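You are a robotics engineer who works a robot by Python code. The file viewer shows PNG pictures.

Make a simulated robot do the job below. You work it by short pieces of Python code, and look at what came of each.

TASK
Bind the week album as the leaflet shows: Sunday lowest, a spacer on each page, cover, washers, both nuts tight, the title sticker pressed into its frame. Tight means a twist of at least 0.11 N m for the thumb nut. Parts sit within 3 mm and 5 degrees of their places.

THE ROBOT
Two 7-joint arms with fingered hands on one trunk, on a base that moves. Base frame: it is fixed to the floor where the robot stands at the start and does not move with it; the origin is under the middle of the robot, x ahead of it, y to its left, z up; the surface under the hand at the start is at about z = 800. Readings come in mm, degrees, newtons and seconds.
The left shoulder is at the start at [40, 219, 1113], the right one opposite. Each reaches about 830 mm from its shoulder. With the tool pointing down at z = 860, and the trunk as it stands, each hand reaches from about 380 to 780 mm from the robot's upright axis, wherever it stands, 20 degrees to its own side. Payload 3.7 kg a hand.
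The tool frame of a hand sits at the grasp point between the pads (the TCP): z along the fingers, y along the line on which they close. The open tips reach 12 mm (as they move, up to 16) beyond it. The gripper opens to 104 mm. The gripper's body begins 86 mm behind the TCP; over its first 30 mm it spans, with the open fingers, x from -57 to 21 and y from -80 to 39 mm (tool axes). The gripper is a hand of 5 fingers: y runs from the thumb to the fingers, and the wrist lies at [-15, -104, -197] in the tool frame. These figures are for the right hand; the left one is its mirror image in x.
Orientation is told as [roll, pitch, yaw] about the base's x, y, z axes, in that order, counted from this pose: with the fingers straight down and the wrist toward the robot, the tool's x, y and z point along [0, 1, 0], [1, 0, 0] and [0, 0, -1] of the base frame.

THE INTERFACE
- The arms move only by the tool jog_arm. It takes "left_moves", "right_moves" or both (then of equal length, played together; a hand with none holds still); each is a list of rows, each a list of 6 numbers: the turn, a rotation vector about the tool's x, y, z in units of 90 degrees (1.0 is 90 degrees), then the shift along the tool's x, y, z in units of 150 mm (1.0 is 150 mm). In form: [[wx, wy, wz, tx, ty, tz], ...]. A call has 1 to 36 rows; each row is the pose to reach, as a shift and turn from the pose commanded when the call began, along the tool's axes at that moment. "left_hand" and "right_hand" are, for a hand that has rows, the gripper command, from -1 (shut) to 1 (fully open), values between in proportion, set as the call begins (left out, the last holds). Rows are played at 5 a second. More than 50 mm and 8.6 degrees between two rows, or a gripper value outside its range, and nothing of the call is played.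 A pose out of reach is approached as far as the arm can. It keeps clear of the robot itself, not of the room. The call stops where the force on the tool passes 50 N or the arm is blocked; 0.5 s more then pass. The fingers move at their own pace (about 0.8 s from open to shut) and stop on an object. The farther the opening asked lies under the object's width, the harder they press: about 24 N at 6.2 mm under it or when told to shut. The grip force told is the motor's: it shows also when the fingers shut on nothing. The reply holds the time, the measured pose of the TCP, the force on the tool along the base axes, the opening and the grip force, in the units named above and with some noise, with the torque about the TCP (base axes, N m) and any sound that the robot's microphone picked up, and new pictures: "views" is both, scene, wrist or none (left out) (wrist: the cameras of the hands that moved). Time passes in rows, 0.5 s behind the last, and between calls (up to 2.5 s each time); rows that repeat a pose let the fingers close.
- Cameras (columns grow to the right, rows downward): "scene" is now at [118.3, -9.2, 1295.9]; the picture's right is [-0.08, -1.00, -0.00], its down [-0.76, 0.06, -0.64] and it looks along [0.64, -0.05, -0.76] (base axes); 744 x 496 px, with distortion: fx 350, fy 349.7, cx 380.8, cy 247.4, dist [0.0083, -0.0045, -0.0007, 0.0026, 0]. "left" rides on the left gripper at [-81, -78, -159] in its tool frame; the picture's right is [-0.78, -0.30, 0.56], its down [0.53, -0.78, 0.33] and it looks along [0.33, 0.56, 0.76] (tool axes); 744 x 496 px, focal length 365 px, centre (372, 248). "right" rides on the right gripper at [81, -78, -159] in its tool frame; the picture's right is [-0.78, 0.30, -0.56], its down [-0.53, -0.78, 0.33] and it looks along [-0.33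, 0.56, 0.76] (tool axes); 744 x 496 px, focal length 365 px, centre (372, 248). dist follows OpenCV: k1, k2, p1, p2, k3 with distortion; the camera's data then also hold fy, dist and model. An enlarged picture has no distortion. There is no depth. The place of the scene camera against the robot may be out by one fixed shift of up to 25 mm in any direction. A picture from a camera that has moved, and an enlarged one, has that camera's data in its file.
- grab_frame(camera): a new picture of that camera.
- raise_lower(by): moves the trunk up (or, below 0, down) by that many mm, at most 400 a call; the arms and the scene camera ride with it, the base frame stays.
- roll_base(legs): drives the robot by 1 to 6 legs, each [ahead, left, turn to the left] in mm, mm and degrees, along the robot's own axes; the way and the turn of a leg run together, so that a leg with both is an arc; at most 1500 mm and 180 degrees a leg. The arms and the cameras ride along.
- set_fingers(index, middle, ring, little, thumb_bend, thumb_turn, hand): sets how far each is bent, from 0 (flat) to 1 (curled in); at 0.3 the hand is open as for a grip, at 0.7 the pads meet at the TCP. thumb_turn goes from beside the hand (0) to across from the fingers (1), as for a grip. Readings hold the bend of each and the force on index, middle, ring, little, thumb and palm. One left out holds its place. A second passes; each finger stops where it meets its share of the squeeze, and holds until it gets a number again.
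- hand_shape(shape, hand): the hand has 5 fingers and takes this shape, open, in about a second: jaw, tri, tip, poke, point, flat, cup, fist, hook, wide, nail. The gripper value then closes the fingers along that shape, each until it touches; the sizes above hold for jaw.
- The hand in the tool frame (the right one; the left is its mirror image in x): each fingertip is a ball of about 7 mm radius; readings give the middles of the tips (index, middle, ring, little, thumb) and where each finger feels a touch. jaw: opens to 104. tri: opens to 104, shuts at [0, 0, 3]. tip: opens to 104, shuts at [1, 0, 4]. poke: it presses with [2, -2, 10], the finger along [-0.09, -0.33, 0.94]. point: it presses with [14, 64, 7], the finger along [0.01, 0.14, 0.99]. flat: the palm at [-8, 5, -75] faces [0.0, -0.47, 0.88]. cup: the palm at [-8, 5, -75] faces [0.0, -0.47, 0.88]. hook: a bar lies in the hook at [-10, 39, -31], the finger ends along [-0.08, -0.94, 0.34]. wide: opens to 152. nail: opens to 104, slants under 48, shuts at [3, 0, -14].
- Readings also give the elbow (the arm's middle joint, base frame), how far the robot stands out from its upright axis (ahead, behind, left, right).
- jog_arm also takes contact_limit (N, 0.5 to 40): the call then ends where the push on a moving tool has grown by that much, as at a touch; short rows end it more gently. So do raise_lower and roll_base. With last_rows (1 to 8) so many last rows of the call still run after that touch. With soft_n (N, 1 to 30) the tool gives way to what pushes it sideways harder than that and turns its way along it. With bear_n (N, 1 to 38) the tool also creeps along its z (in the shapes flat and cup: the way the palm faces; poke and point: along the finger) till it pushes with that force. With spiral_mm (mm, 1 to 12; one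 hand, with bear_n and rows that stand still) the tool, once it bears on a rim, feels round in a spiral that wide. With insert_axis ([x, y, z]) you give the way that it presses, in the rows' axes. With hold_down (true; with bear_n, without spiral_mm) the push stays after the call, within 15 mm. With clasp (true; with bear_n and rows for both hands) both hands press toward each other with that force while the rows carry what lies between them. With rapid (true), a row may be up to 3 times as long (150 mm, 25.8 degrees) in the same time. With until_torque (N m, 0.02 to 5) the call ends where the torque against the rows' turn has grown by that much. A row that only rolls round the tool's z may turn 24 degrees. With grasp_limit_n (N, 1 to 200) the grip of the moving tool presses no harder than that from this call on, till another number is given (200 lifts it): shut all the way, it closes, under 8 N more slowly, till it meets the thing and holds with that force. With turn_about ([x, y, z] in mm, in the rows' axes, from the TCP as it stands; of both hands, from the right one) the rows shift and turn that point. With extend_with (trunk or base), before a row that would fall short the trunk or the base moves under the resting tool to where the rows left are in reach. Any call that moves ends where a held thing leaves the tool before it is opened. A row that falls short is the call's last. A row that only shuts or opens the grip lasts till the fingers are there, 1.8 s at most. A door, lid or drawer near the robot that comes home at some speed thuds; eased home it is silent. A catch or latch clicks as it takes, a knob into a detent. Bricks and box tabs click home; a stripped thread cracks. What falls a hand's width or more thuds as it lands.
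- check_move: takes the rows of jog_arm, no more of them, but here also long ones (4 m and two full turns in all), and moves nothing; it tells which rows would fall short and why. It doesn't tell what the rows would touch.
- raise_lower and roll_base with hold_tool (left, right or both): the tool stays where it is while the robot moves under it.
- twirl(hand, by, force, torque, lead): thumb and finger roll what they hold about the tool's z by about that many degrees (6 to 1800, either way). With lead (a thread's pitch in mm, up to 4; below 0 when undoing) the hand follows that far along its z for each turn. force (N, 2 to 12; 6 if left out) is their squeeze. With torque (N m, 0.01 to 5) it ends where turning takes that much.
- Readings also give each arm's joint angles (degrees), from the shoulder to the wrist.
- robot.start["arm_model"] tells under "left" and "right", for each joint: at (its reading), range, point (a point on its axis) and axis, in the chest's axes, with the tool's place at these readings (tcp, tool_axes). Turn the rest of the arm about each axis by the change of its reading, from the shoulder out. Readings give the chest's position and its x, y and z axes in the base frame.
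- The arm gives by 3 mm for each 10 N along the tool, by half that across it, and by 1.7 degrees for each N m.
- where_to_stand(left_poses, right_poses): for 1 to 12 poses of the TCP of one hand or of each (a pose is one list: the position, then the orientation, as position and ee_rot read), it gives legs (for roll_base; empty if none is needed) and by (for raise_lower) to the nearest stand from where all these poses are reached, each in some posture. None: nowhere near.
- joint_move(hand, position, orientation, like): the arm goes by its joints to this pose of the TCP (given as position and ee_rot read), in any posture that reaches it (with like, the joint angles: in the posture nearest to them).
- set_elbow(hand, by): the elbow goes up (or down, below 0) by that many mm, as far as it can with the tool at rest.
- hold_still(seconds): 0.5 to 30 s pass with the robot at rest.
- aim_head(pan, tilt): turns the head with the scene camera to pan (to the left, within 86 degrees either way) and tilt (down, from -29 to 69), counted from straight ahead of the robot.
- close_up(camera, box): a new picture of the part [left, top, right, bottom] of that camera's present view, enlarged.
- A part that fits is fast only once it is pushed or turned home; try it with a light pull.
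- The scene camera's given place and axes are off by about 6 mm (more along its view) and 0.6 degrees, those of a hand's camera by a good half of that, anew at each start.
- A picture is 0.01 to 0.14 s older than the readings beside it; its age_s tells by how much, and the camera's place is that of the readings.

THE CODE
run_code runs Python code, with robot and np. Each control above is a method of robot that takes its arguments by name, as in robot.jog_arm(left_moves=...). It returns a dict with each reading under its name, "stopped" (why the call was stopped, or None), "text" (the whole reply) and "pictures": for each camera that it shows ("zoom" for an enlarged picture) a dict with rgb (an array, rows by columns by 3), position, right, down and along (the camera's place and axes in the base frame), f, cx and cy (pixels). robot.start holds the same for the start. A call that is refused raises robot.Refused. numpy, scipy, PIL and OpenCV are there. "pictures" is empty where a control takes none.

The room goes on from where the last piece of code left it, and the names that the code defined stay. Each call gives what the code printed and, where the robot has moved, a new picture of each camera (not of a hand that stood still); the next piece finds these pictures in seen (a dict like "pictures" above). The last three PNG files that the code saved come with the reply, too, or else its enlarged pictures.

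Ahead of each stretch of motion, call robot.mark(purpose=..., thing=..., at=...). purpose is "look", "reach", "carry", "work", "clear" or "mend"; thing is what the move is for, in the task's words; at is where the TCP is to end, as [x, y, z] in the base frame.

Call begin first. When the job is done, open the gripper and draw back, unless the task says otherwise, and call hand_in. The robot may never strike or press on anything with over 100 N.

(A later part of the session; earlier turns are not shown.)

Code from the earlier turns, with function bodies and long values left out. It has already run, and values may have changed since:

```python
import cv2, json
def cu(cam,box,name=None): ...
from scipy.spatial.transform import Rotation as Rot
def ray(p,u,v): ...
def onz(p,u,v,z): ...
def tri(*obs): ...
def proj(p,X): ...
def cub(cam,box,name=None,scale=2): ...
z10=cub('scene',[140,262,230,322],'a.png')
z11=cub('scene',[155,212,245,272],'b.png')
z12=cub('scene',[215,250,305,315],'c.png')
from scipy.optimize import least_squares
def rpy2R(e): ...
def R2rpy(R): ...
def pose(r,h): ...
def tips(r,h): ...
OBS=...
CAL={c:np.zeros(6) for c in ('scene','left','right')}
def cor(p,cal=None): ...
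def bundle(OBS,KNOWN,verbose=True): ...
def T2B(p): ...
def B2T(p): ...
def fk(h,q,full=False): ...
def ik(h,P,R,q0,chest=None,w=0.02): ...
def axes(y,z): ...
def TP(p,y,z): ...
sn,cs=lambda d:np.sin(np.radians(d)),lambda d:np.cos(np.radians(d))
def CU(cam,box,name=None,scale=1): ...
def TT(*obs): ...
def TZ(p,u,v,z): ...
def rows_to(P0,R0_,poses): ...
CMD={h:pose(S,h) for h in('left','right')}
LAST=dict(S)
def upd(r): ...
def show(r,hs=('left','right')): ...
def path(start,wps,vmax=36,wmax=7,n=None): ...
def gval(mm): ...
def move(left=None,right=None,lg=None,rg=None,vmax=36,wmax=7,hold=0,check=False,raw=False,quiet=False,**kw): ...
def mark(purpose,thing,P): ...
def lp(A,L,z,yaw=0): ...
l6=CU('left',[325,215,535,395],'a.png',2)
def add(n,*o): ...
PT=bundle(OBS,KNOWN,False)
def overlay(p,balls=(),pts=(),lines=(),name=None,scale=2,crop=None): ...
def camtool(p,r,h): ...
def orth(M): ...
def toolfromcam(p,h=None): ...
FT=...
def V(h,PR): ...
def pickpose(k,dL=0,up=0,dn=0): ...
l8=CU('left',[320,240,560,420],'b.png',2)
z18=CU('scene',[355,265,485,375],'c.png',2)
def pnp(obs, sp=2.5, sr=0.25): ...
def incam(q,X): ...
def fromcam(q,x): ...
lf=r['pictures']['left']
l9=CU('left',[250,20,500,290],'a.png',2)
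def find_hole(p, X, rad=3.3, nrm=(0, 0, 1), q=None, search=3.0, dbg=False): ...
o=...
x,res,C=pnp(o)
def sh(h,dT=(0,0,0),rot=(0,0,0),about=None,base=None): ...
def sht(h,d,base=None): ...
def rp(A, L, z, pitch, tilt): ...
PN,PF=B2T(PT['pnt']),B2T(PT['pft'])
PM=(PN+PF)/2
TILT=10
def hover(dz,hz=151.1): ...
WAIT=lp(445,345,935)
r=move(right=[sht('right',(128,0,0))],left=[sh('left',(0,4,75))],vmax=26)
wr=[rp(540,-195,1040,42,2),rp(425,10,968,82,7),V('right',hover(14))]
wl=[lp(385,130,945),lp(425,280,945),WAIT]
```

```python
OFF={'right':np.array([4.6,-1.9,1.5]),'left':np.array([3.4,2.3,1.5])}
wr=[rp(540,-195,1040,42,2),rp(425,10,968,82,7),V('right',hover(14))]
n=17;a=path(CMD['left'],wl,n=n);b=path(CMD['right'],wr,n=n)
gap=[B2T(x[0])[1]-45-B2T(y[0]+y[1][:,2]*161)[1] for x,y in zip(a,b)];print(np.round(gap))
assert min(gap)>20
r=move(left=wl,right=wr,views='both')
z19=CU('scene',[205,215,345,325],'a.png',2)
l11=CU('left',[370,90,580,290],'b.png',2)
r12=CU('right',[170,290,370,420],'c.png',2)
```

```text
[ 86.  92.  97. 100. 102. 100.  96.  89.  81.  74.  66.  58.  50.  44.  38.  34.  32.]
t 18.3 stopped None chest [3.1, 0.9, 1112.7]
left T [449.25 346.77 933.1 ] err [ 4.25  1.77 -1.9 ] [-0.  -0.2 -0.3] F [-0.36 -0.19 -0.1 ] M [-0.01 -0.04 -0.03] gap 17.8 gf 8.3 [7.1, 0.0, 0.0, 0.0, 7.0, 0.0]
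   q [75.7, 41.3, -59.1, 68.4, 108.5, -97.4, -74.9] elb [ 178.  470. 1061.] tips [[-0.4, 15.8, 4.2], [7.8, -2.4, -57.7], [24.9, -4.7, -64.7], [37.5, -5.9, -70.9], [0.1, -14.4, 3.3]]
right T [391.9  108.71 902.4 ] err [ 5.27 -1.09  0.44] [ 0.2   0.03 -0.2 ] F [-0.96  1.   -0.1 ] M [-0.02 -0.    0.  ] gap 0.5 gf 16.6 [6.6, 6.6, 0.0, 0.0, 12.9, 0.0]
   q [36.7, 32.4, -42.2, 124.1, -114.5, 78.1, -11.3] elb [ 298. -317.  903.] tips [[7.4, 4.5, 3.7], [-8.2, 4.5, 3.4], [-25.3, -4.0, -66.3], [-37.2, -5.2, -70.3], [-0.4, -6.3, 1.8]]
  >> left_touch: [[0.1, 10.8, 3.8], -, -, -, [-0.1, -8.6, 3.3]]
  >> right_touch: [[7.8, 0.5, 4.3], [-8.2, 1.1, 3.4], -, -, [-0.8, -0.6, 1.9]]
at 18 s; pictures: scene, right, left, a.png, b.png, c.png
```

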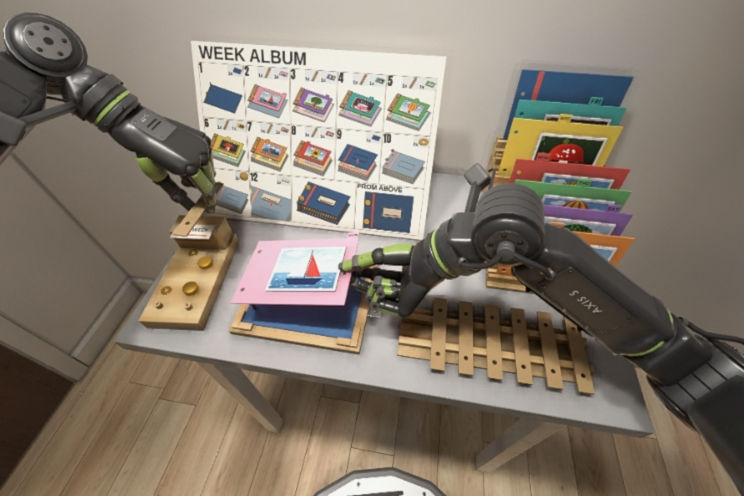

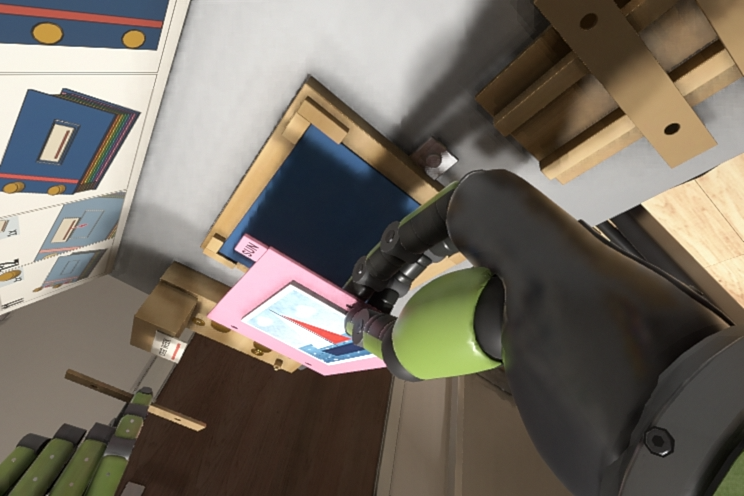

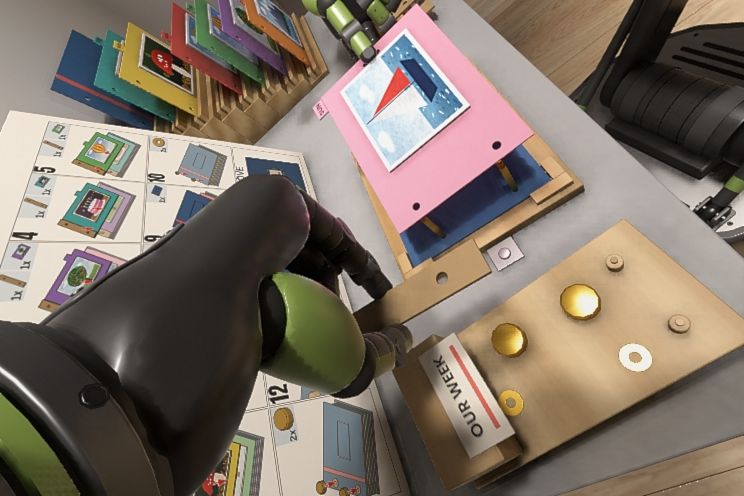

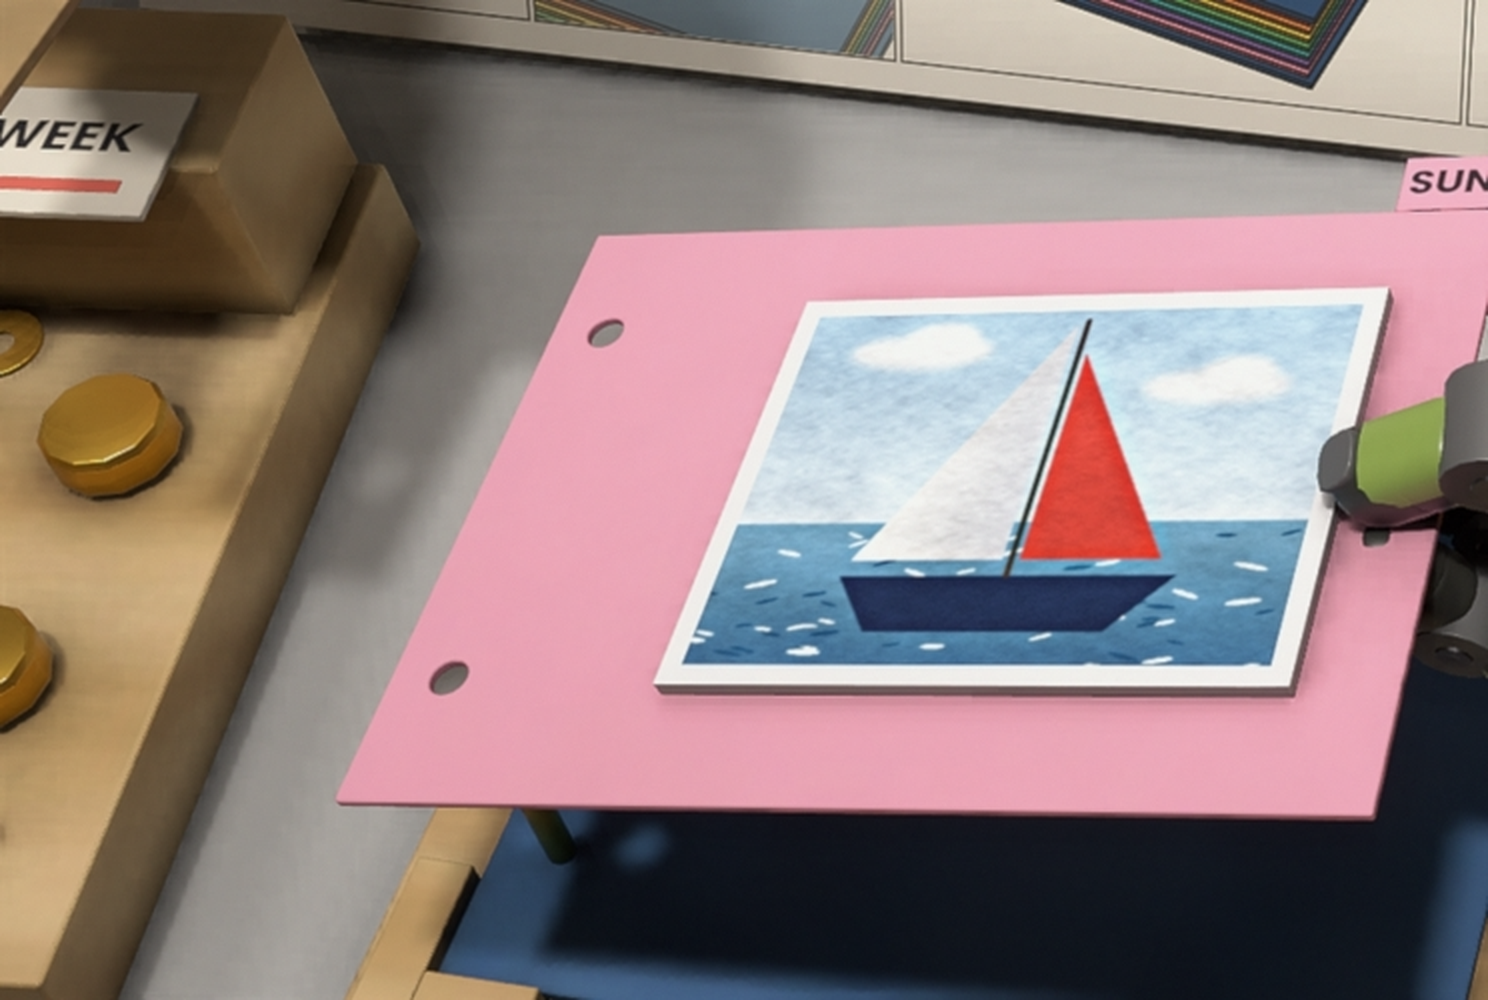

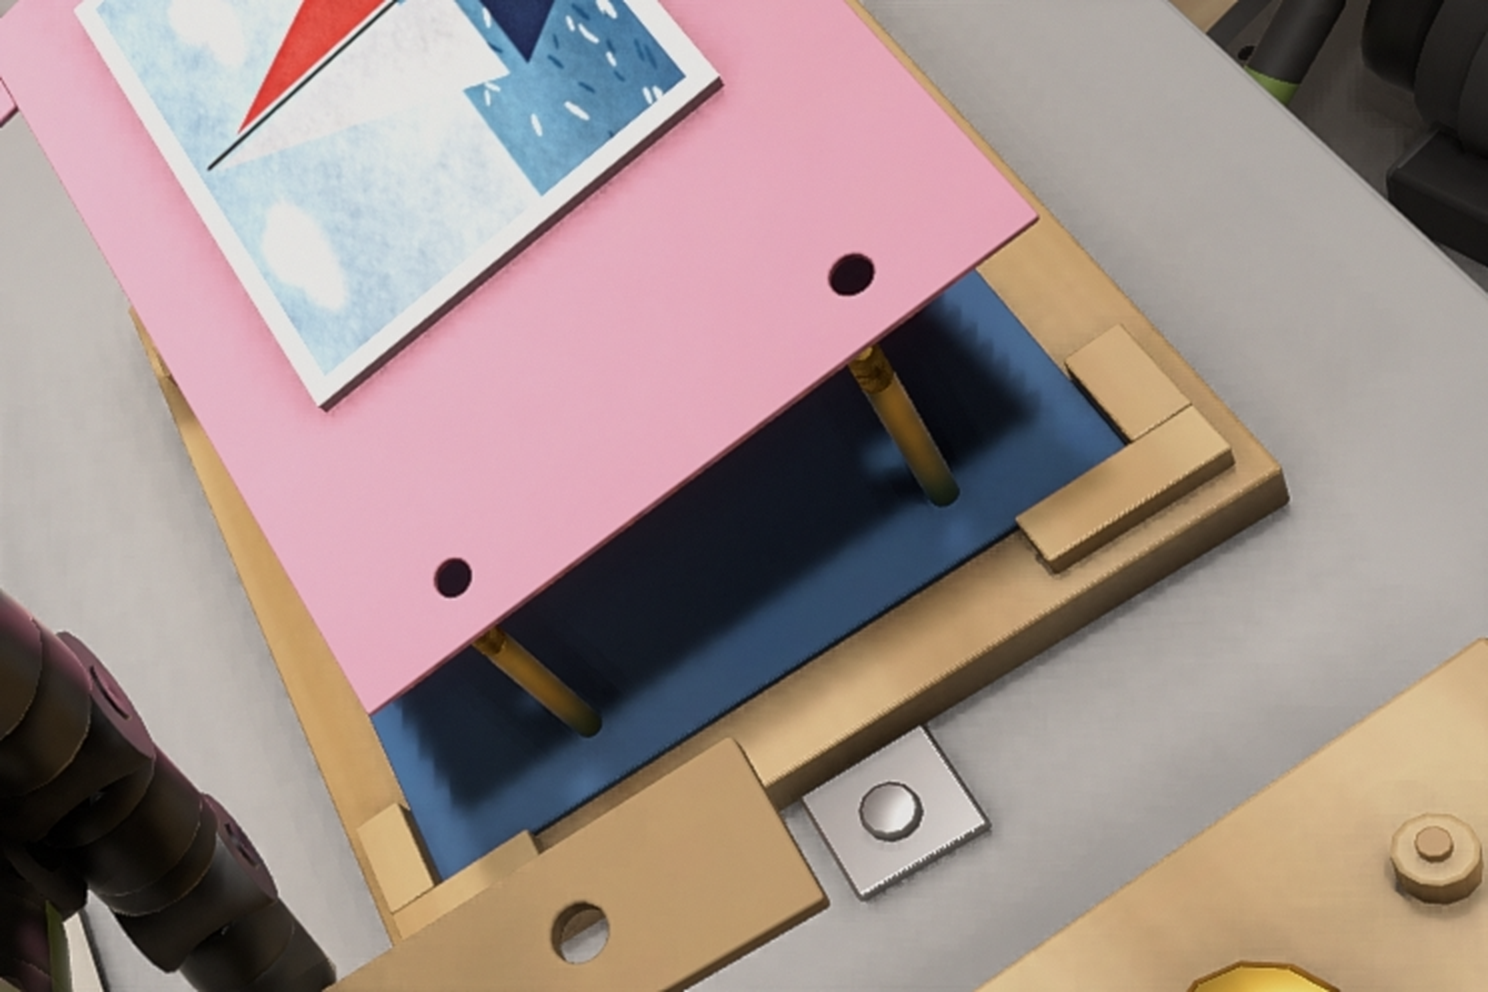

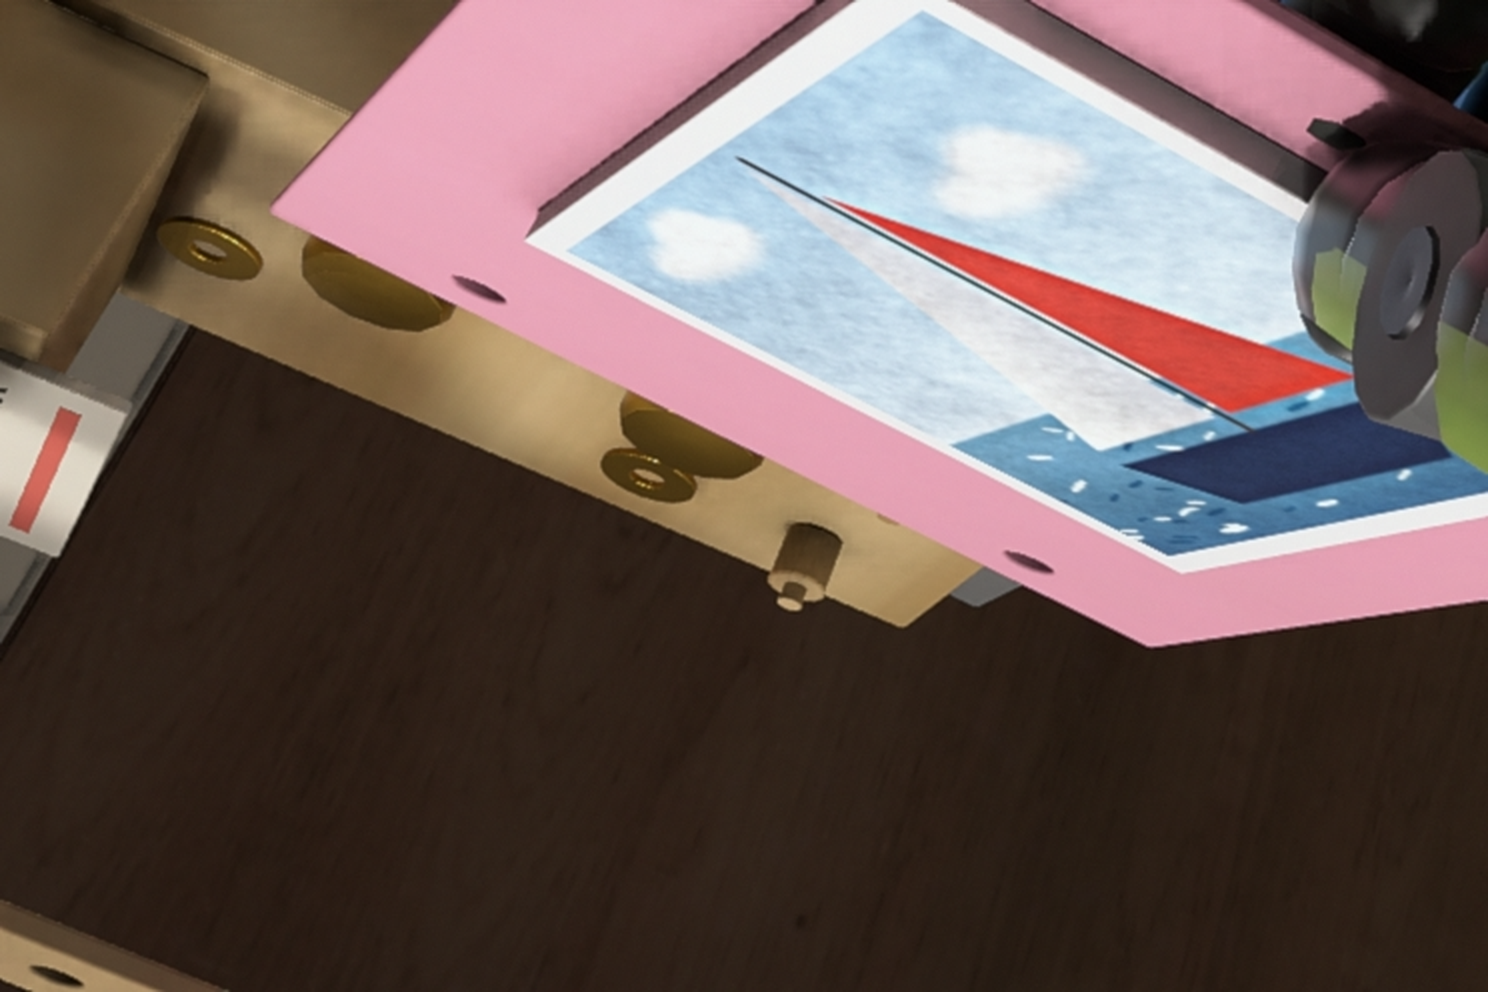

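```python
st3=dict(LAST)
l12=CU('left',[400,130,540,250],'a.png',2)
l13=CU('left',[480,230,720,430],'b.png',2)
z20=CU('scene',[220,235,320,335],'c.png',2)
print(z20['position'],l12['f'],l12['rgb'].shape)
```

```text
[ 119.5   -6.8 1295.7] 1508.7 (496, 744, 3)
at 18 s; pictures: a.png, b.png, c.png
```

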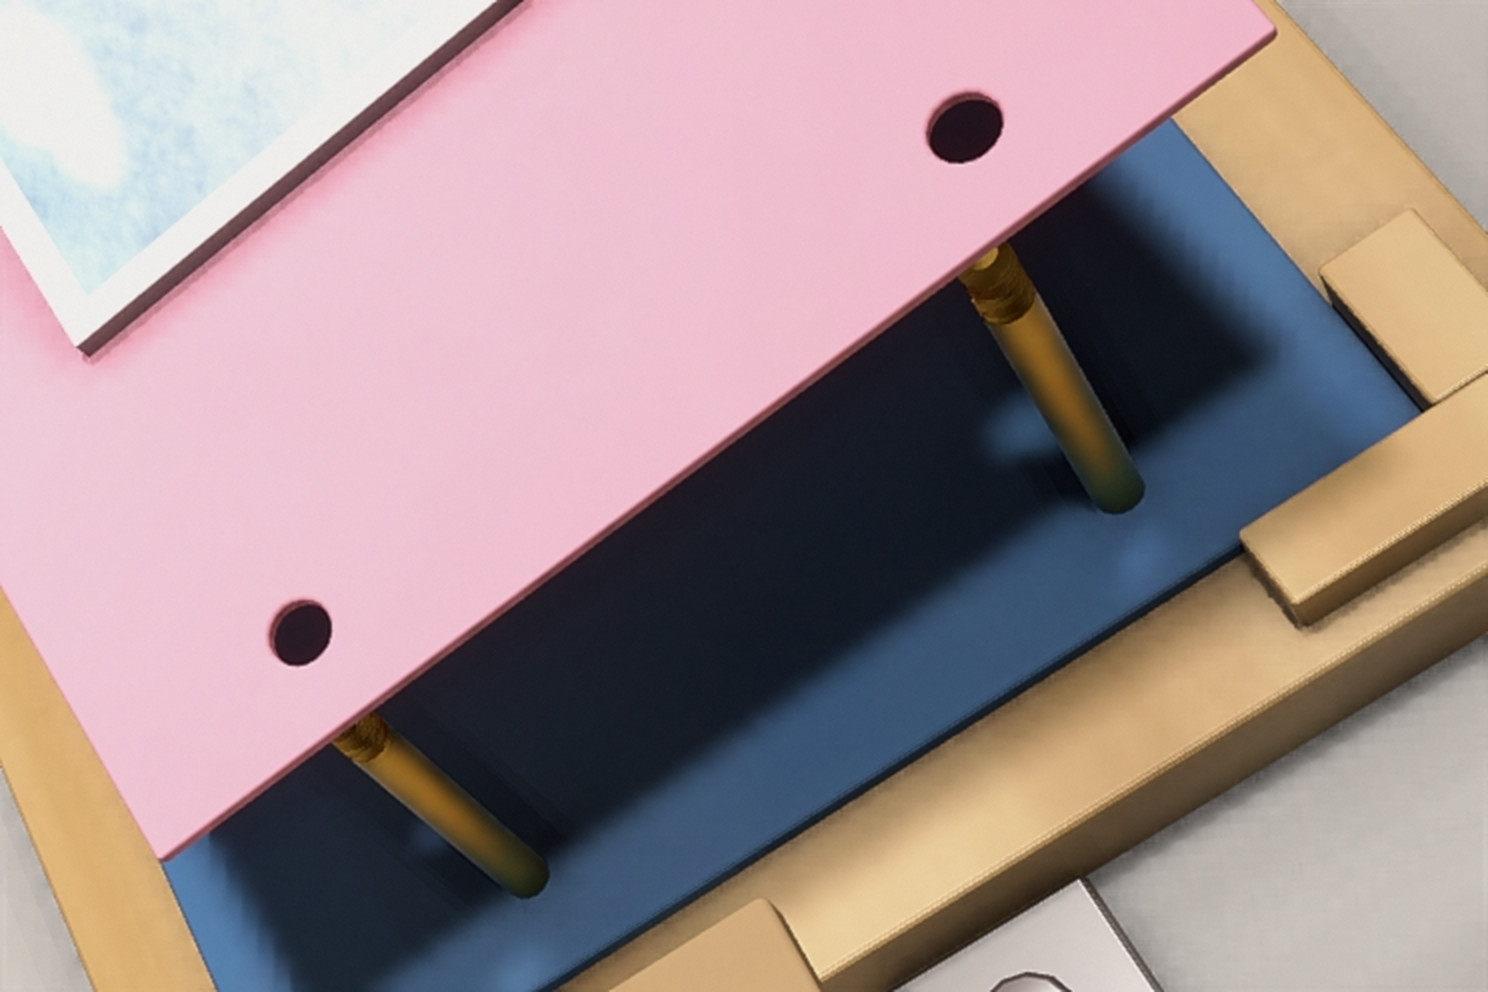

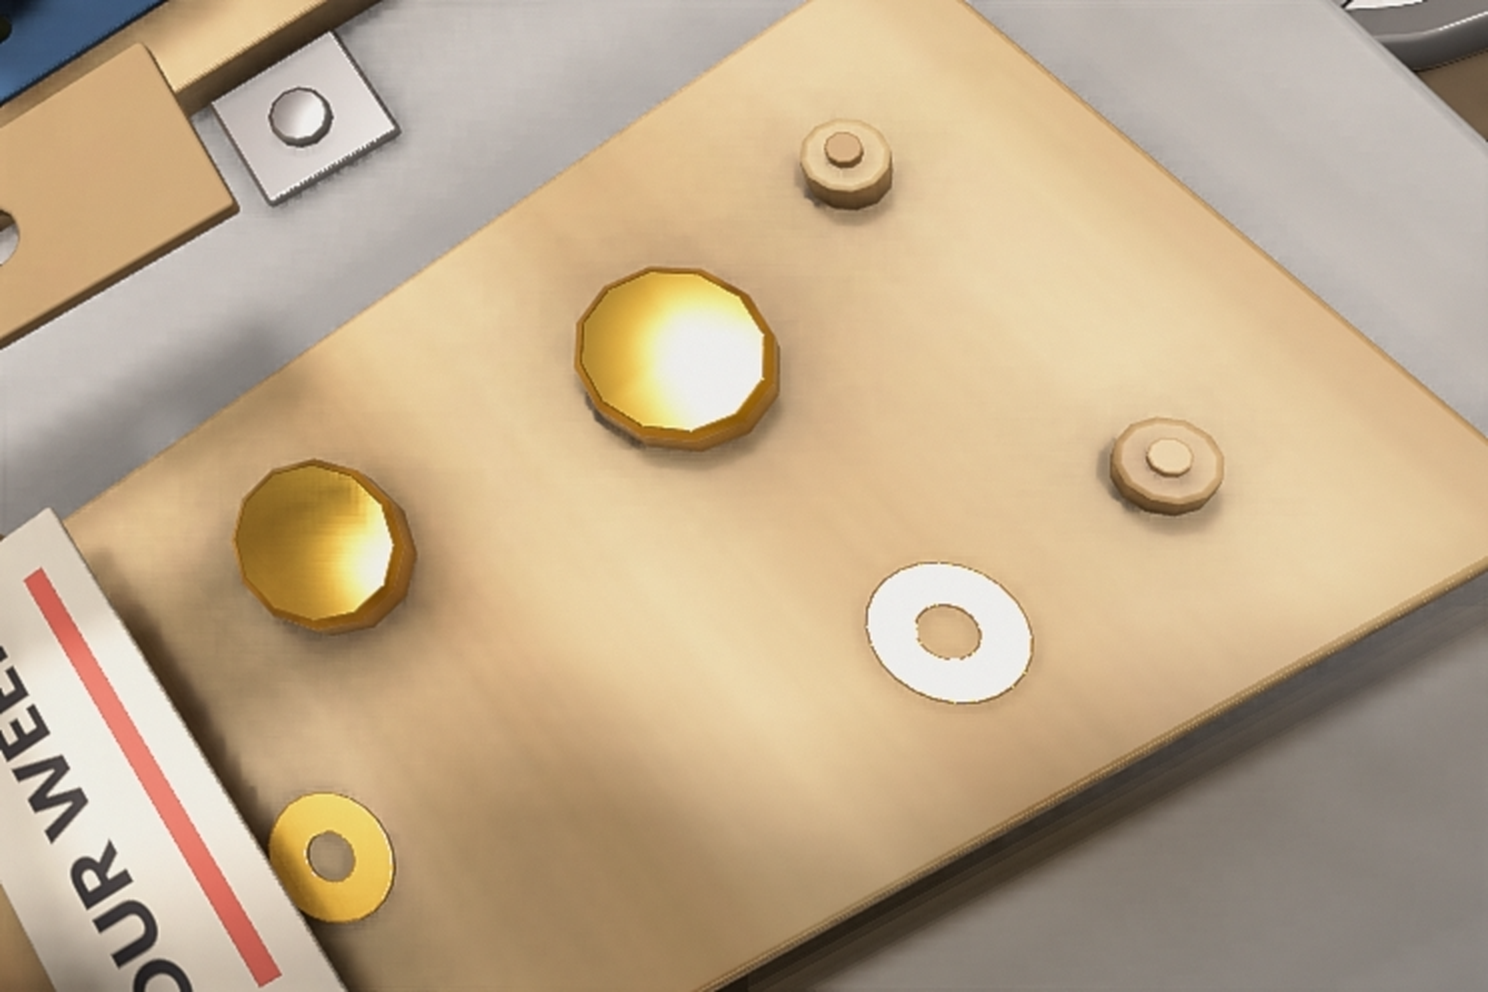

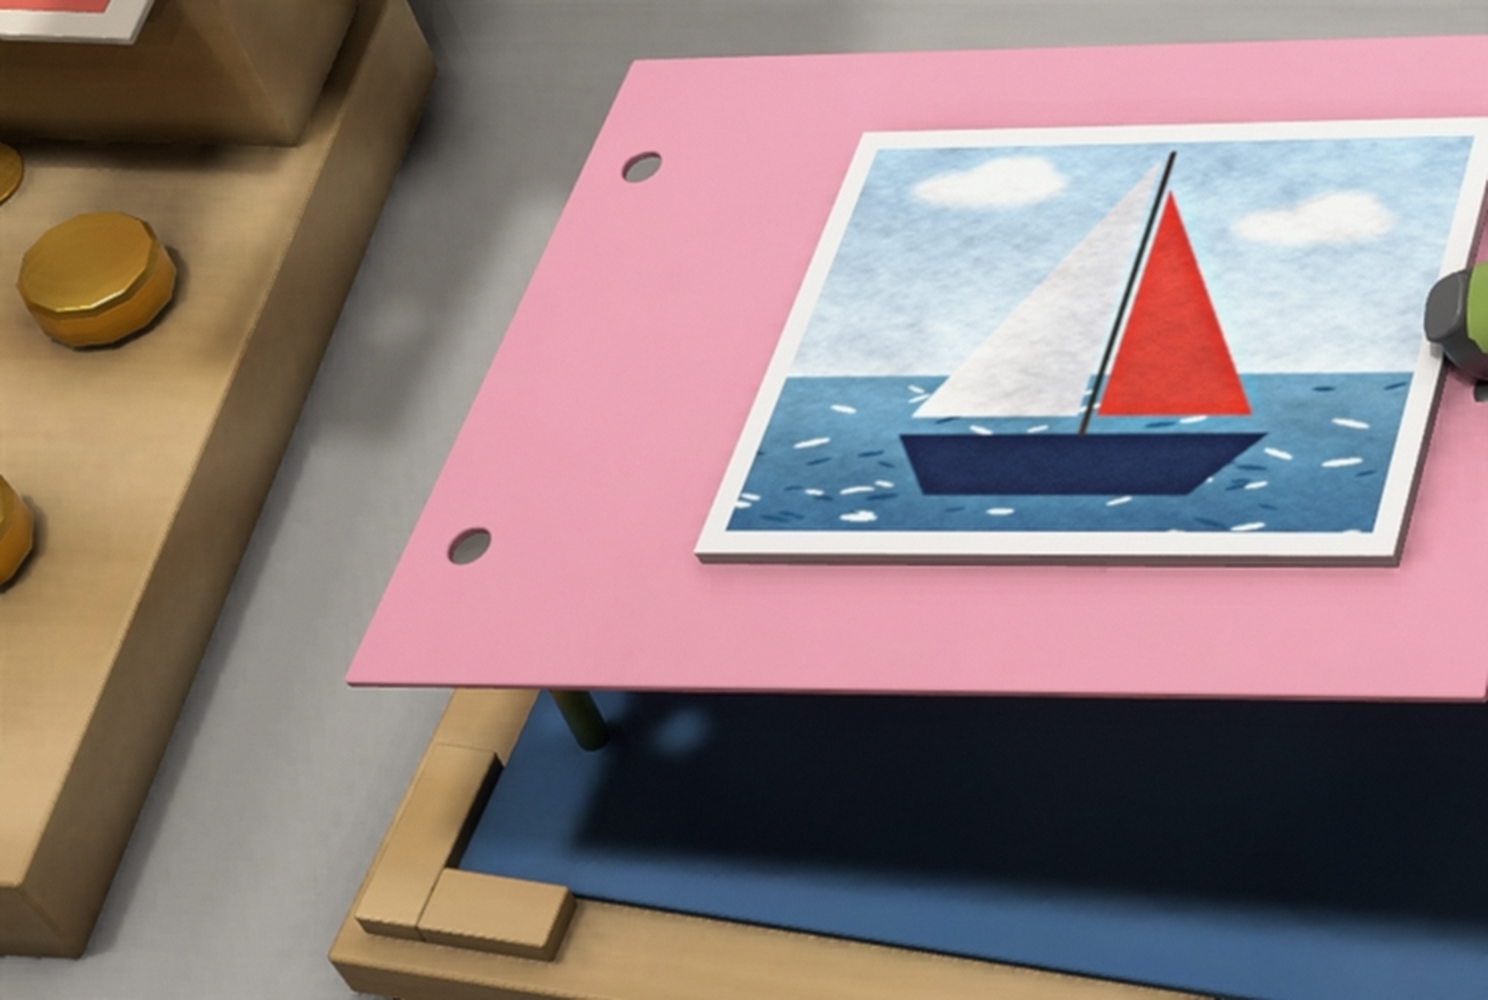

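```python
ST={}
def key(p): return (p['cam'],)+tuple(np.round(p['position'],1))+tuple(np.round(p['along'],4))
def cor(p,cal=None,st=None):
    cal=CAL if cal is None else cal; st=ST if st is None else st
    c=cal[p['cam']]+st.get(key(p),0)
    M=orth(np.array([p['right'],p['down'],p['along']],float).T)
    q=dict(p);q['position']=np.array(p['position'])+M@c[:3]
    q['right'],q['down'],q['along']=(M@Rot.from_rotvec(np.radians(c[3:])).as_matrix()).T
    return q
SP={'scene':np.array([.3,.3,.3,.03,.03,.03]),'left':np.array([1,1,1,.2,.2,.2]),'right':np.array([1,1,1,.2,.2,.2])}
def bundle(verbose=False):
    names=[n for n in OBS if len(OBS[n])>1];cams=['scene','left','right']
    keys=sorted({key(p) for n in names for p,_,_ in OBS[n]})
    X0=np.array([tri(*[(cor(p),u,v) for p,u,v in OBS[n]])[0] for n in names]);ix={n:i for i,n in enumerate(names)}
    byp={}
    for n in names:
        for p,u,v in OBS[n]: byp.setdefault(id(p),[p,[],[]]);byp[id(p)][1].append(ix[n]);byp[id(p)][2].append((u,v))
    nk=len(keys)
    def f(x):
        cal={c:x[6*i:6*i+6] for i,c in enumerate(cams)};st={k:x[18+6*i:24+6*i] for i,k in enumerate(keys)}
        X=x[18+6*nk:].reshape(-1,3)
        res=[(proj(cor(p,cal,st),X[I])-uv).ravel()/.7 for p,I,uv in byp.values()]
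        res+=[cal['scene']/[12,12,12,.4,.4,.4],cal['left']/[2.5,2.5,3,.25,.25,.25],cal['right']/[2.5,2.5,3,.25,.25,.25]]+[st[k]/SP[k[0]] for k in keys]
        res.append([(np.linalg.norm(X[ix[a]]-X[ix[b]])-70)/.15 for a,b in(('pnb','pfb'),('s1n','s1f'),('s3n','s3f'),('s7n','s7f'))])
        res.append(np.r_[(X[ix['pnb']]-X[ix['pnt']])[:2],(X[ix['pfb']]-X[ix['pft']])[:2],(X[ix['pnt']]-X[ix['pft']])[2],(X[ix['pnb']]-X[ix['pfb']])[2],(X[ix['s1n']]-X[ix['s7n']])[2]]/.15)
        return np.concatenate(res)
    s=least_squares(f,np.r_[np.concatenate([CAL[c] for c in cams]),np.concatenate([ST.get(k,np.zeros(6)) for k in keys]),X0.ravel()],loss='soft_l1',max_nfev=25)
    for i,c in enumerate(cams): CAL[c]=s.x[6*i:6*i+6]
    for i,k in enumerate(keys): ST[k]=s.x[18+6*i:24+6*i]
    PT.update(zip(names,s.x[18+6*nk:].reshape(-1,3)))
    print(CAL);[print(k[:4],ST[k]) for k in keys]
def rep(*ns):
    for n in ns: print(n,B2T(PT[n]),[round(float(np.linalg.norm(proj(cor(p),PT[n])-[u,v])),1) for p,u,v in OBS[n]])
add('pnb',(l12,1118,489),(z20,593,733));add('pfb',(l12,526,875));add('pnt',(l12,981,254))
add('pegR',(l13,843,148));add('pegL',(l13,1170,457));add('wn',(l13,949,631))
add('wf',(l13,332,856),(z11,619,681))
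add('nn',(l13,672,350),(z10,804,415));add('nf',(l13,313,540),(z11,802,815))
add('screwL',(l13,300,115),(z12,464,611),(l11,890,809));add('plNL',(l13,399,130),(z12,343,706));add('plFL',(l13,273,203),(z12,433,527))
add('stNR',(l13,50,508),(z11,878,449),(z20,133,39))
add('c1',(z20,569,888),(l12,1322,270));add('c2',(z20,546,948),(l12,1414,208));add('c3',(z20,357,917),(l11,1233,456));add('jNL',(z20,331,956),(l11,1281,466))
add('p1hn',(l12,965,127),(z20,469,545));add('p1hf',(l12,300,632),(z20,642,167));add('p1NL',(l12,1277,31),(z20,346,683));add('p1FL',(l12,163,858),(z20,634,60));add('p1ph',(l12,84,346),(z20,864,133))
add('p1phN',(l11,721,77),(z20,695,553))
lf3=r['pictures']['left']
for n,u,v in(('cTR',73,30),('cTL',52,90.5),('yTL',116,76),('yTR',128,23.5),('tTL',95,85),('lfTR',11,112)): OBS[n].append((lf3,u,v))
bundle()
rep('pnb','pfb','pnt','pft','p1hn','p1hf','p1NL','p1FL','p1ph','p1phN','wn','wf','nn','nf','stNR','screwL','pegL','pegR','s1n','s1f','s7n','s7f','oTR','kTR','tTR','cTR','bNR','bFR','c1','jNL')
```

```text
{'scene': array([-0.49, -2.32, -2.1 , -0.6 ,  0.23,  0.19]), 'left': array([-6.38,  0.7 , -2.25,  0.02, -0.17,  0.02]), 'right': array([ 2.42, -1.34,  2.7 , -0.69,  0.08,  0.12])}
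('left', np.float64(289.7), np.float64(20.6), np.float64(1028.2)) [-0.31 -0.39 -0.06  0.02  0.03 -0.05]
('left', np.float64(390.4), np.float64(-32.4), np.float64(1311.5)) [-0.64  0.09 -0.94  0.04 -0.04 -0.06]
('left', np.float64(457.8), np.float64(327.6), np.float64(1092.4)) [ 0.51  0.42  0.66 -0.05 -0.08  0.15]
('right', np.float64(297.3), np.float64(-234.3), np.float64(1279.9)) [-0.08 -0.08  0.   -0.09  0.1   0.06]
('right', np.float64(422.1), np.float64(-577.3), np.float64(1024.0)) [ 0.38 -0.11  0.23 -0.07 -0.04  0.01]
('scene', np.float64(118.3), np.float64(-9.2), np.float64(1295.9)) [0.   0.   0.2  0.01 0.   0.03]
('scene', np.float64(118.8), np.float64(-9.9), np.float64(1294.4)) [-0.06 -0.07 -0.11 -0.   -0.   -0.04]
('scene', np.float64(119.5), np.float64(-6.8), np.float64(1295.7)) [ 0.06  0.07 -0.06 -0.01 -0.    0.  ]
pnb [356.22 257.18 818.69] [0.3, 0.3, 0.8, 0.3, 0.9]
pfb [426.19 256.77 818.67] [0.7, 0.4, 1.0, 1.1]
pnt [356.22 257.14 864.37] [0.4, 0.2, 0.3]
pft [426.15 256.7  864.34] [0.2, 0.5]
p1hn [352.16 256.47 879.52] [0.2, 0.3]
p1hf [422.17 258.46 878.69] [0.4, 0.9]
p1NL [329.55 265.35 877.31] [0.4, 0.7]
p1FL [443.85 268.98 876.61] [0.1, 0.1]
p1ph [426.05 222.17 888.25] [0.5, 1.3]
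p1phN [350.36 219.84 889.11] [0.1, 0.1]
wn [359.96 403.34 829.4 ] [0.4, 0.3, 0.3]
wf [437.55 398.81 829.1 ] [0.2, 0.2]
nn [366.67 363.45 838.75] [0.1, 0.1]
nf [417.7  364.26 838.9 ] [0.4, 0.3]
stNR [439.63 353.77 871.55] [0.1, 0.5, 0.9]
screwL [391.52 296.12 808.54] [0.5, 0.5, 0.3]
pegL [331.83 397.45 839.92] [0.3, 0.2, 0.3]
pegR [336.94 351.63 840.09] [0.0, 0.2, 0.1]
s1n [327.25  12.26 820.7 ] [0.1, 0.3, 0.3, 0.4, 0.4]
s1f [397.17  12.33 821.05] [0.5, 0.3, 0.5, 0.2, 0.3]
s7n [ 327.63 -222.27  820.7 ] [0.1, 0.3, 0.1]
s7f [ 397.65 -222.23  820.45] [0.1, 0.3, 0.0]
oTR [ 493.77 -279.34  924.18] [0.3, 0.3, 0.2]
kTR [ 632.03 -280.61  979.89] [1.9, 1.0, 0.8]
tTR [ 700.13 -280.88 1007.77] [0.3, 0.2]
cTR [ 736.46 -284.44 1039.39] [0.7, 0.4, 1.1]
bNR [330.07  99.39 820.01] [0.6, 0.5]
bFR [462.48  98.62 819.23] [0.2, 0.2]
c1 [329.81 250.14 820.39] [0.3, 0.2]
jNL [316.1  283.75 814.69] [0.2, 0.2]
at 18 s; pictures: none, as the robot has not moved
```

```python
PN,PF=B2T((PT['pnt']+PT['pnb'])/2),B2T((PT['pft']+PT['pfb'])/2);ZT=B2T(PT['pnt'])[2];PN[2]=PF[2]=ZT;PM=(PN+PF)/2
def gray(p): return cv2.cvtColor(p['rgb'],cv2.COLOR_RGB2GRAY).astype(np.float32)
def ortho(p,q,X,half,res=.15):
    g=np.arange(-half,half+1e-6,res);G=np.array(np.meshgrid(g,g)).transpose(1,2,0)
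    W=X+np.concatenate([G,np.zeros(G.shape[:2]+(1,))],2).reshape(-1,3)
    M=(proj(q,W)-.5).reshape(G.shape).astype(np.float32);H,Wd=p['rgb'].shape[:2]
    if M.min()<0 or M[...,0].max()>Wd-1 or M[...,1].max()>H-1: return None
    im=np.log(cv2.remap(gray(p),M[...,0],M[...,1],cv2.INTER_CUBIC).clip(1,255)+10)
    return cv2.GaussianBlur(im,(0,0),1.5)-cv2.GaussianBlur(im,(0,0),7)
def match(p,q,ref,X,half=4.5,srch=3.6,res=.15):
    a=ortho(ref,cor(ref),X,half,res);b=ortho(p,q,X,half+srch,res)
    if a is None or b is None: return None,0
    m=cv2.matchTemplate(b,a,cv2.TM_CCOEFF_NORMED);j,i=np.unravel_index(m.argmax(),m.shape)
    if not(0<i<m.shape[1]-1 and 0<j<m.shape[0]-1): return None,0
    pk=lambda l,c,r_:.5*(l-r_)/(l-2*c+r_)
    d=np.array([i+pk(*m[j,i-1:i+2]),j+pk(*m[j-1:j+2,i]),0])*res-[srch,srch,0]
    return proj(q,X+d),m.max()
LM={'left':[('screwL',l11,6.5),('plNL',l11,4.5),('plFL',l11,4.5),('c1',l11,4.5),('c2',l11,4.5),('c3',l11,4.5),('jNL',l11,4.5),('pegR',l13,7.5),('pegL',l13,7.5),('nn',l13,13.5),('nf',l13,13.5),('wn',l13,10.5),('stNR',l13,4.5)],
    'scene':[('c1',z20,4.5),('c2',z20,4.5),('c3',z20,4.5),('jNL',z20,4.5),('nf',z20,13.5),('nn',z10,13.5),('pegR',z10,7.5),('screwL',z12,6.5)]}
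def register(ps,lms=None,thr=.6,verbose=True):
    cam=ps[0]['cam'];o=[];used=[]
    for n,ref,half in (lms or LM[cam]):
        best=None
        for p in ps:
            uv,s=match(p,cor(p),ref,PT[n],half)
            if s>thr and(best is None or p['f']>best[0]['f']): best=(p,uv[0],uv[1],PT[n])
        if best: o.append(best);used.append(n)
    k=key(ps[0])
    if o:
        f=lambda x:np.r_[np.concatenate([proj(cor(p,st={k:x}),X)-[u,v] for p,u,v,X in o])/.4,x/SP[cam]]
        s=least_squares(f,ST.get(k,np.zeros(6)),loss='cauchy');ST[k]=s.x
        if verbose: print(cam,'reg',s.x,dict(zip(used,np.linalg.norm(s.fun[:-6].reshape(-1,2)*.4,axis=1).round(1).tolist())))
    else: print(cam,'no landmarks')
def boxfor(cam,Xs,m=12):
    p=dict(seen_full(cam));uv=proj(cor(p),np.array(Xs));lo=uv.min(0)-m;hi=uv.max(0)+m
    return [int(max(0,lo[0])),int(max(0,lo[1])),int(min(744,hi[0])),int(min(496,hi[1]))]
def seen_full(cam):
    p=robot.grab_frame(camera=cam)['pictures'][cam];p['cam']=cam;return p
def holes(pred,nrm=(0,0,1),search=3.0,cams=('scene','left'),names=('a.png','b.png'),reg=True):
    # pred: table-frame predicted hole centres
    Xs=[T2B(x) for x in pred];n=T2B(nrm);P={}
    for cam in cams:
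        p=CU(cam,boxfor(cam,Xs+[PT['pnb'],PT['pfb']],14));P[cam]=p
        if reg and cam in LM:
            extra=[CU(cam,boxfor(cam,[PT[k] for k in g],22)) for g in([('screwL','jNL','c2'),('pegL','pegR','stNR')] if cam=='left' else [('c2','jNL','nf','pegR')])]
            register([p]+extra)
    out=[]
    for X in Xs:
        ob=[]
        for cam in cams:
            uv,s=find_hole(P[cam],X,3.25,n,search=search);ob.append((cor(P[cam]),uv[0],uv[1]))
        Y,e=tri(*ob);out.append(B2T(Y));print('hole',B2T(Y),e)
    for cam,nm in zip(cams,names):
        overlay(P[cam],pts=[T2B(y) for y in out],lines=[[T2B(a),T2B(a)-[0,0,45]] for a in(PN,PF)],name=nm,scale=1.5)
    return np.array(out),P
def align(h,Hn,Hf,dz,level=True):
    # pose that brings the two holes over the posts, top face dz above the tips
    d=Hf-Hn;t=PF-PN;yaw=np.degrees(np.arctan2(t[1],t[0])-np.arctan2(d[1],d[0]));pit=np.degrees(np.arctan2(d[2],70)) if level else 0
    m=(Hn+Hf)/2;sft=PM+[0,0,dz]-m;print('shift',sft,'yaw',round(yaw,2),'pitch',round(pit,2),'len',np.linalg.norm(d).round(2))
    return sh(h,sft,(0,pit,yaw),about=T2B(m-OFF[h]))
tgt=align('right',B2T(PT['p1hn']),B2T(PT['p1hf']),5.0)
r=move(right=[tgt],vmax=8)
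nrm=(0,sn(11),cs(11))
H,P=holes([PN+[0,0,5],PF+[0,0,5]],nrm)
print(H-[PN,PF])
```

```text
shift [ 4.03 -0.51 -9.73] yaw -1.97 pitch -0.68 len 70.04
t 19.4 stopped None chest [3.0, 0.9, 1112.7]
right T [389.05 110.69 893.9 ] err [3.83 1.46 1.65] [ 0.21  0.33 -0.1 ] F [ 0.24 -0.15  0.  ] M [-0.05 -0.02 -0.01] gap 0.5 gf 16.3 [6.7, 6.6, 0.1, 0.0, 12.9, 0.0]
   q [34.9, 32.5, -43.1, 125.5, -118.1, 77.0, -9.1] elb [ 295. -316.  894.] tips [[7.4, 4.5, 3.7], [-8.2, 4.5, 3.4], [-25.3, -4.0, -66.3], [-37.2, -5.2, -70.3], [-0.4, -6.3, 1.8]]
  >> left_touch: [[-0.1, 11.8, 4.1], -, -, -, [-0.4, -8.5, 2.6]]
  >> right_touch: [[8.0, 0.8, 4.3], [-7.5, 0.6, 3.6], -, -, [-0.8, -0.1, 1.8]]
scene reg [ 0.01  0.08 -0.05 -0.01  0.    0.01] {'c1': 0.1, 'c2': 0.2, 'c3': 0.2, 'jNL': 0.1, 'nn': 0.9, 'pegR': 0.8}
left reg [ 0.49  0.27  0.55 -0.07 -0.09  0.15] {'screwL': 0.1, 'plNL': 0.1, 'plFL': 0.0, 'c1': 0.1, 'c2': 0.2, 'c3': 0.1, 'jNL': 0.5, 'pegR': 0.2, 'nn': 0.2, 'nf': 0.0, 'stNR': 0.0}
hole [354.13 257.82 870.57] [0.14 0.14]
hole [424.15 257.52 870.22] [0.23 0.23]
[[-2.09  0.66  6.2 ]
 [-2.02  0.79  5.85]]
at 19 s; pictures: scene, right, a.png, b.png
```

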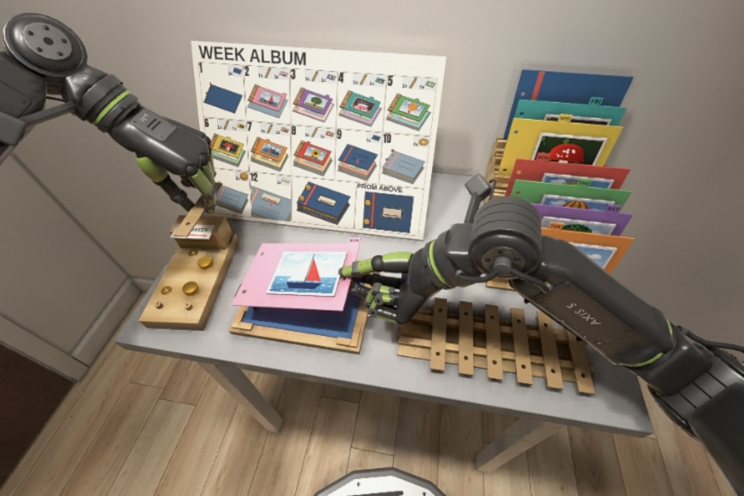

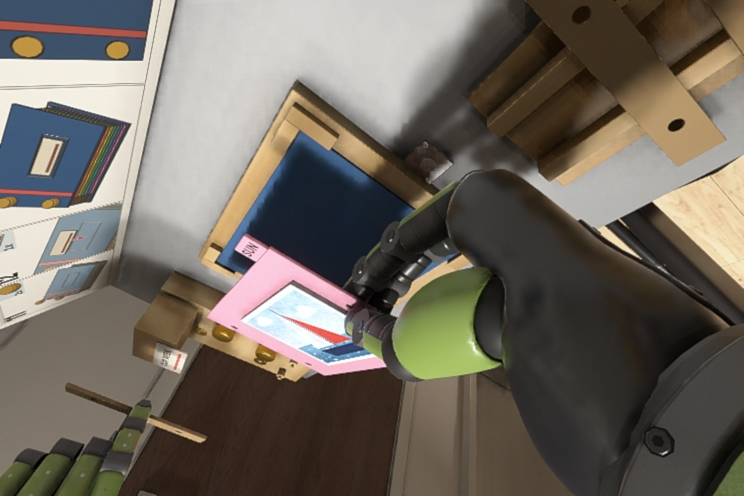

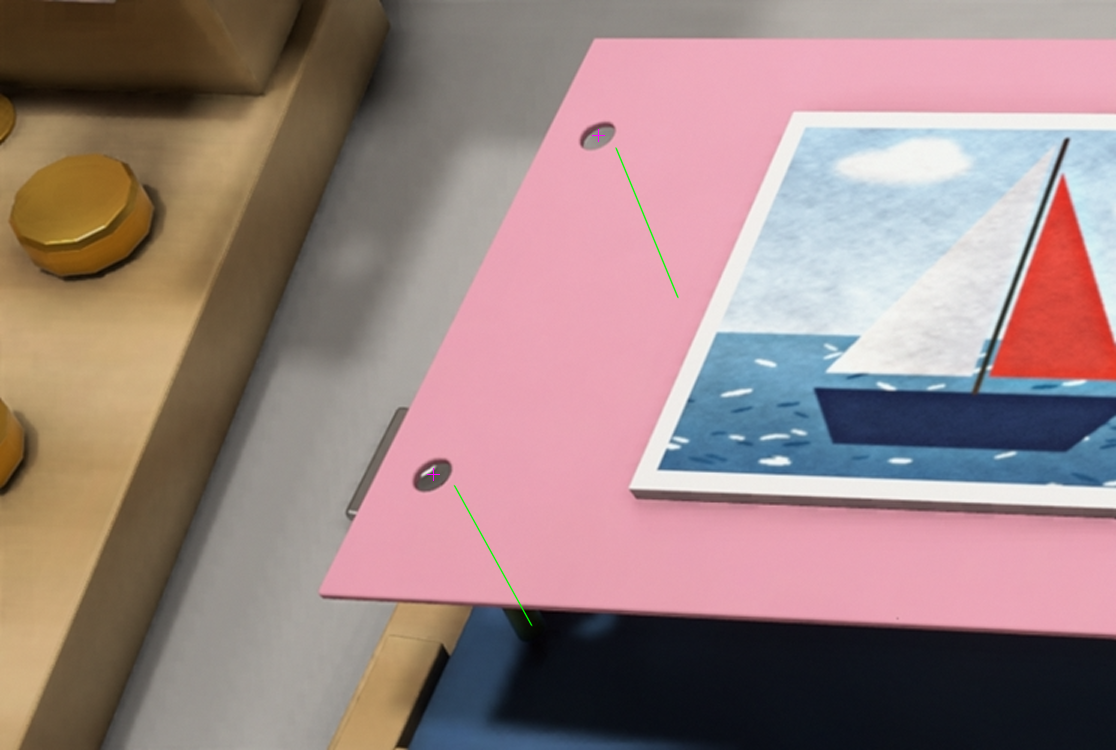

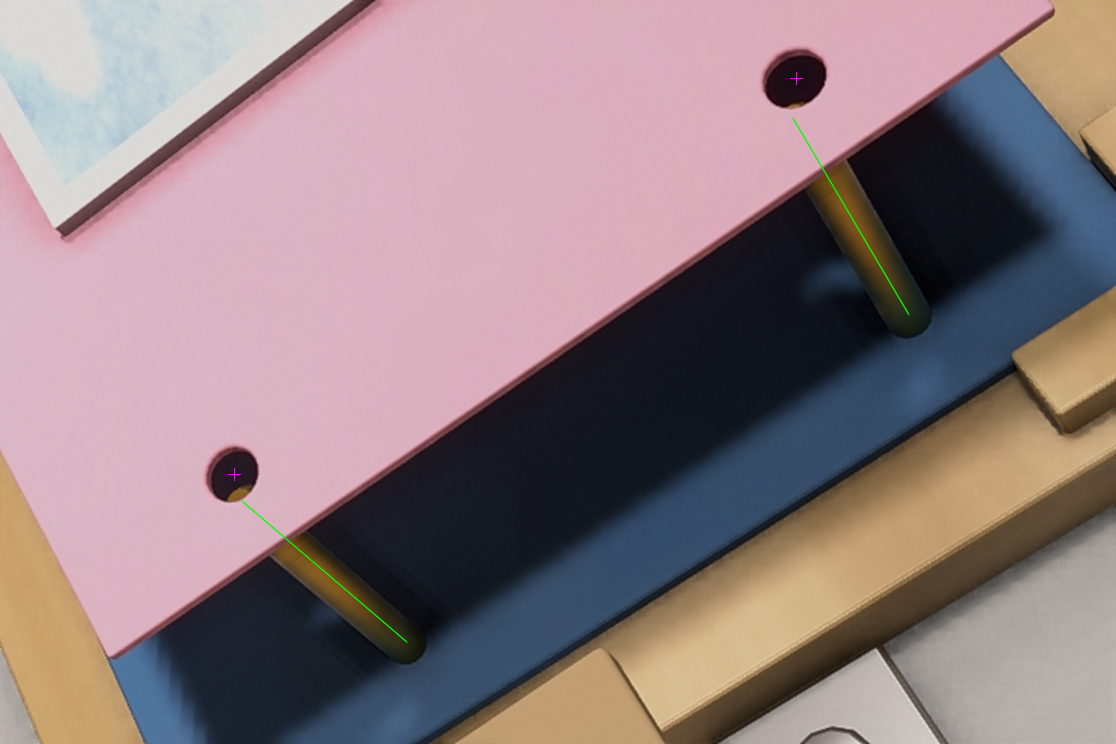

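```python
r=upd(robot.set_elbow(hand='right',by=70));show(r,['right'])
H,P=holes([PN+[-2,.7,6],PF+[-2,.7,6]],nrm,search=4)
print(H-[PN,PF])
```

```text
t 20.4 stopped None chest [2.8, 1.4, 1111.3]
right T [388.96 111.08 893.7 ] err [3.73 1.84 1.45] [ 0.01  0.33 -0.4 ] F [0.44 0.73 1.  ] M [-0.01 -0.    0.  ] gap 0.5 gf 15.9 [6.6, 6.7, 0.0, 0.0, 12.9, 0.0]
   q [49.4, 41.5, -60.8, 125.6, -114.0, 63.0, -1.5] elb [ 328. -349.  957.] tips [[7.4, 4.5, 3.7], [-8.2, 4.5, 3.4], [-25.3, -4.0, -66.3], [-37.2, -5.2, -70.3], [-0.4, -6.3, 1.8]]
  >> left_touch: [[0.1, 11.2, 3.5], -, -, -, [-0.7, -8.9, 2.9]]
  >> right_touch: [[7.8, 0.3, 3.9], [-8.3, 1.3, 3.3], -, -, [0.4, -0.8, 1.4]]
scene reg [-0.    0.07 -0.05 -0.01 -0.    0.  ] {'c1': 0.0, 'c2': 0.1, 'c3': 0.1, 'jNL': 0.1, 'nn': 1.0, 'pegR': 0.8}
left reg [ 0.56  0.35  0.52 -0.07 -0.11  0.17] {'screwL': 0.1, 'plNL': 0.2, 'plFL': 0.3, 'c1': 0.8, 'c2': 0.2, 'c3': 0.2, 'jNL': 0.6, 'pegR': 0.2, 'nn': 0.1, 'nf': 0.1, 'stNR': 0.1}
hole [354.39 258.35 870.16] [0.11 0.11]
hole [424.4  257.92 869.82] [0.16 0.16]
[[-1.83  1.2   5.79]
 [-1.77  1.19  5.45]]
at 20 s; pictures: scene, a.png, b.png
```

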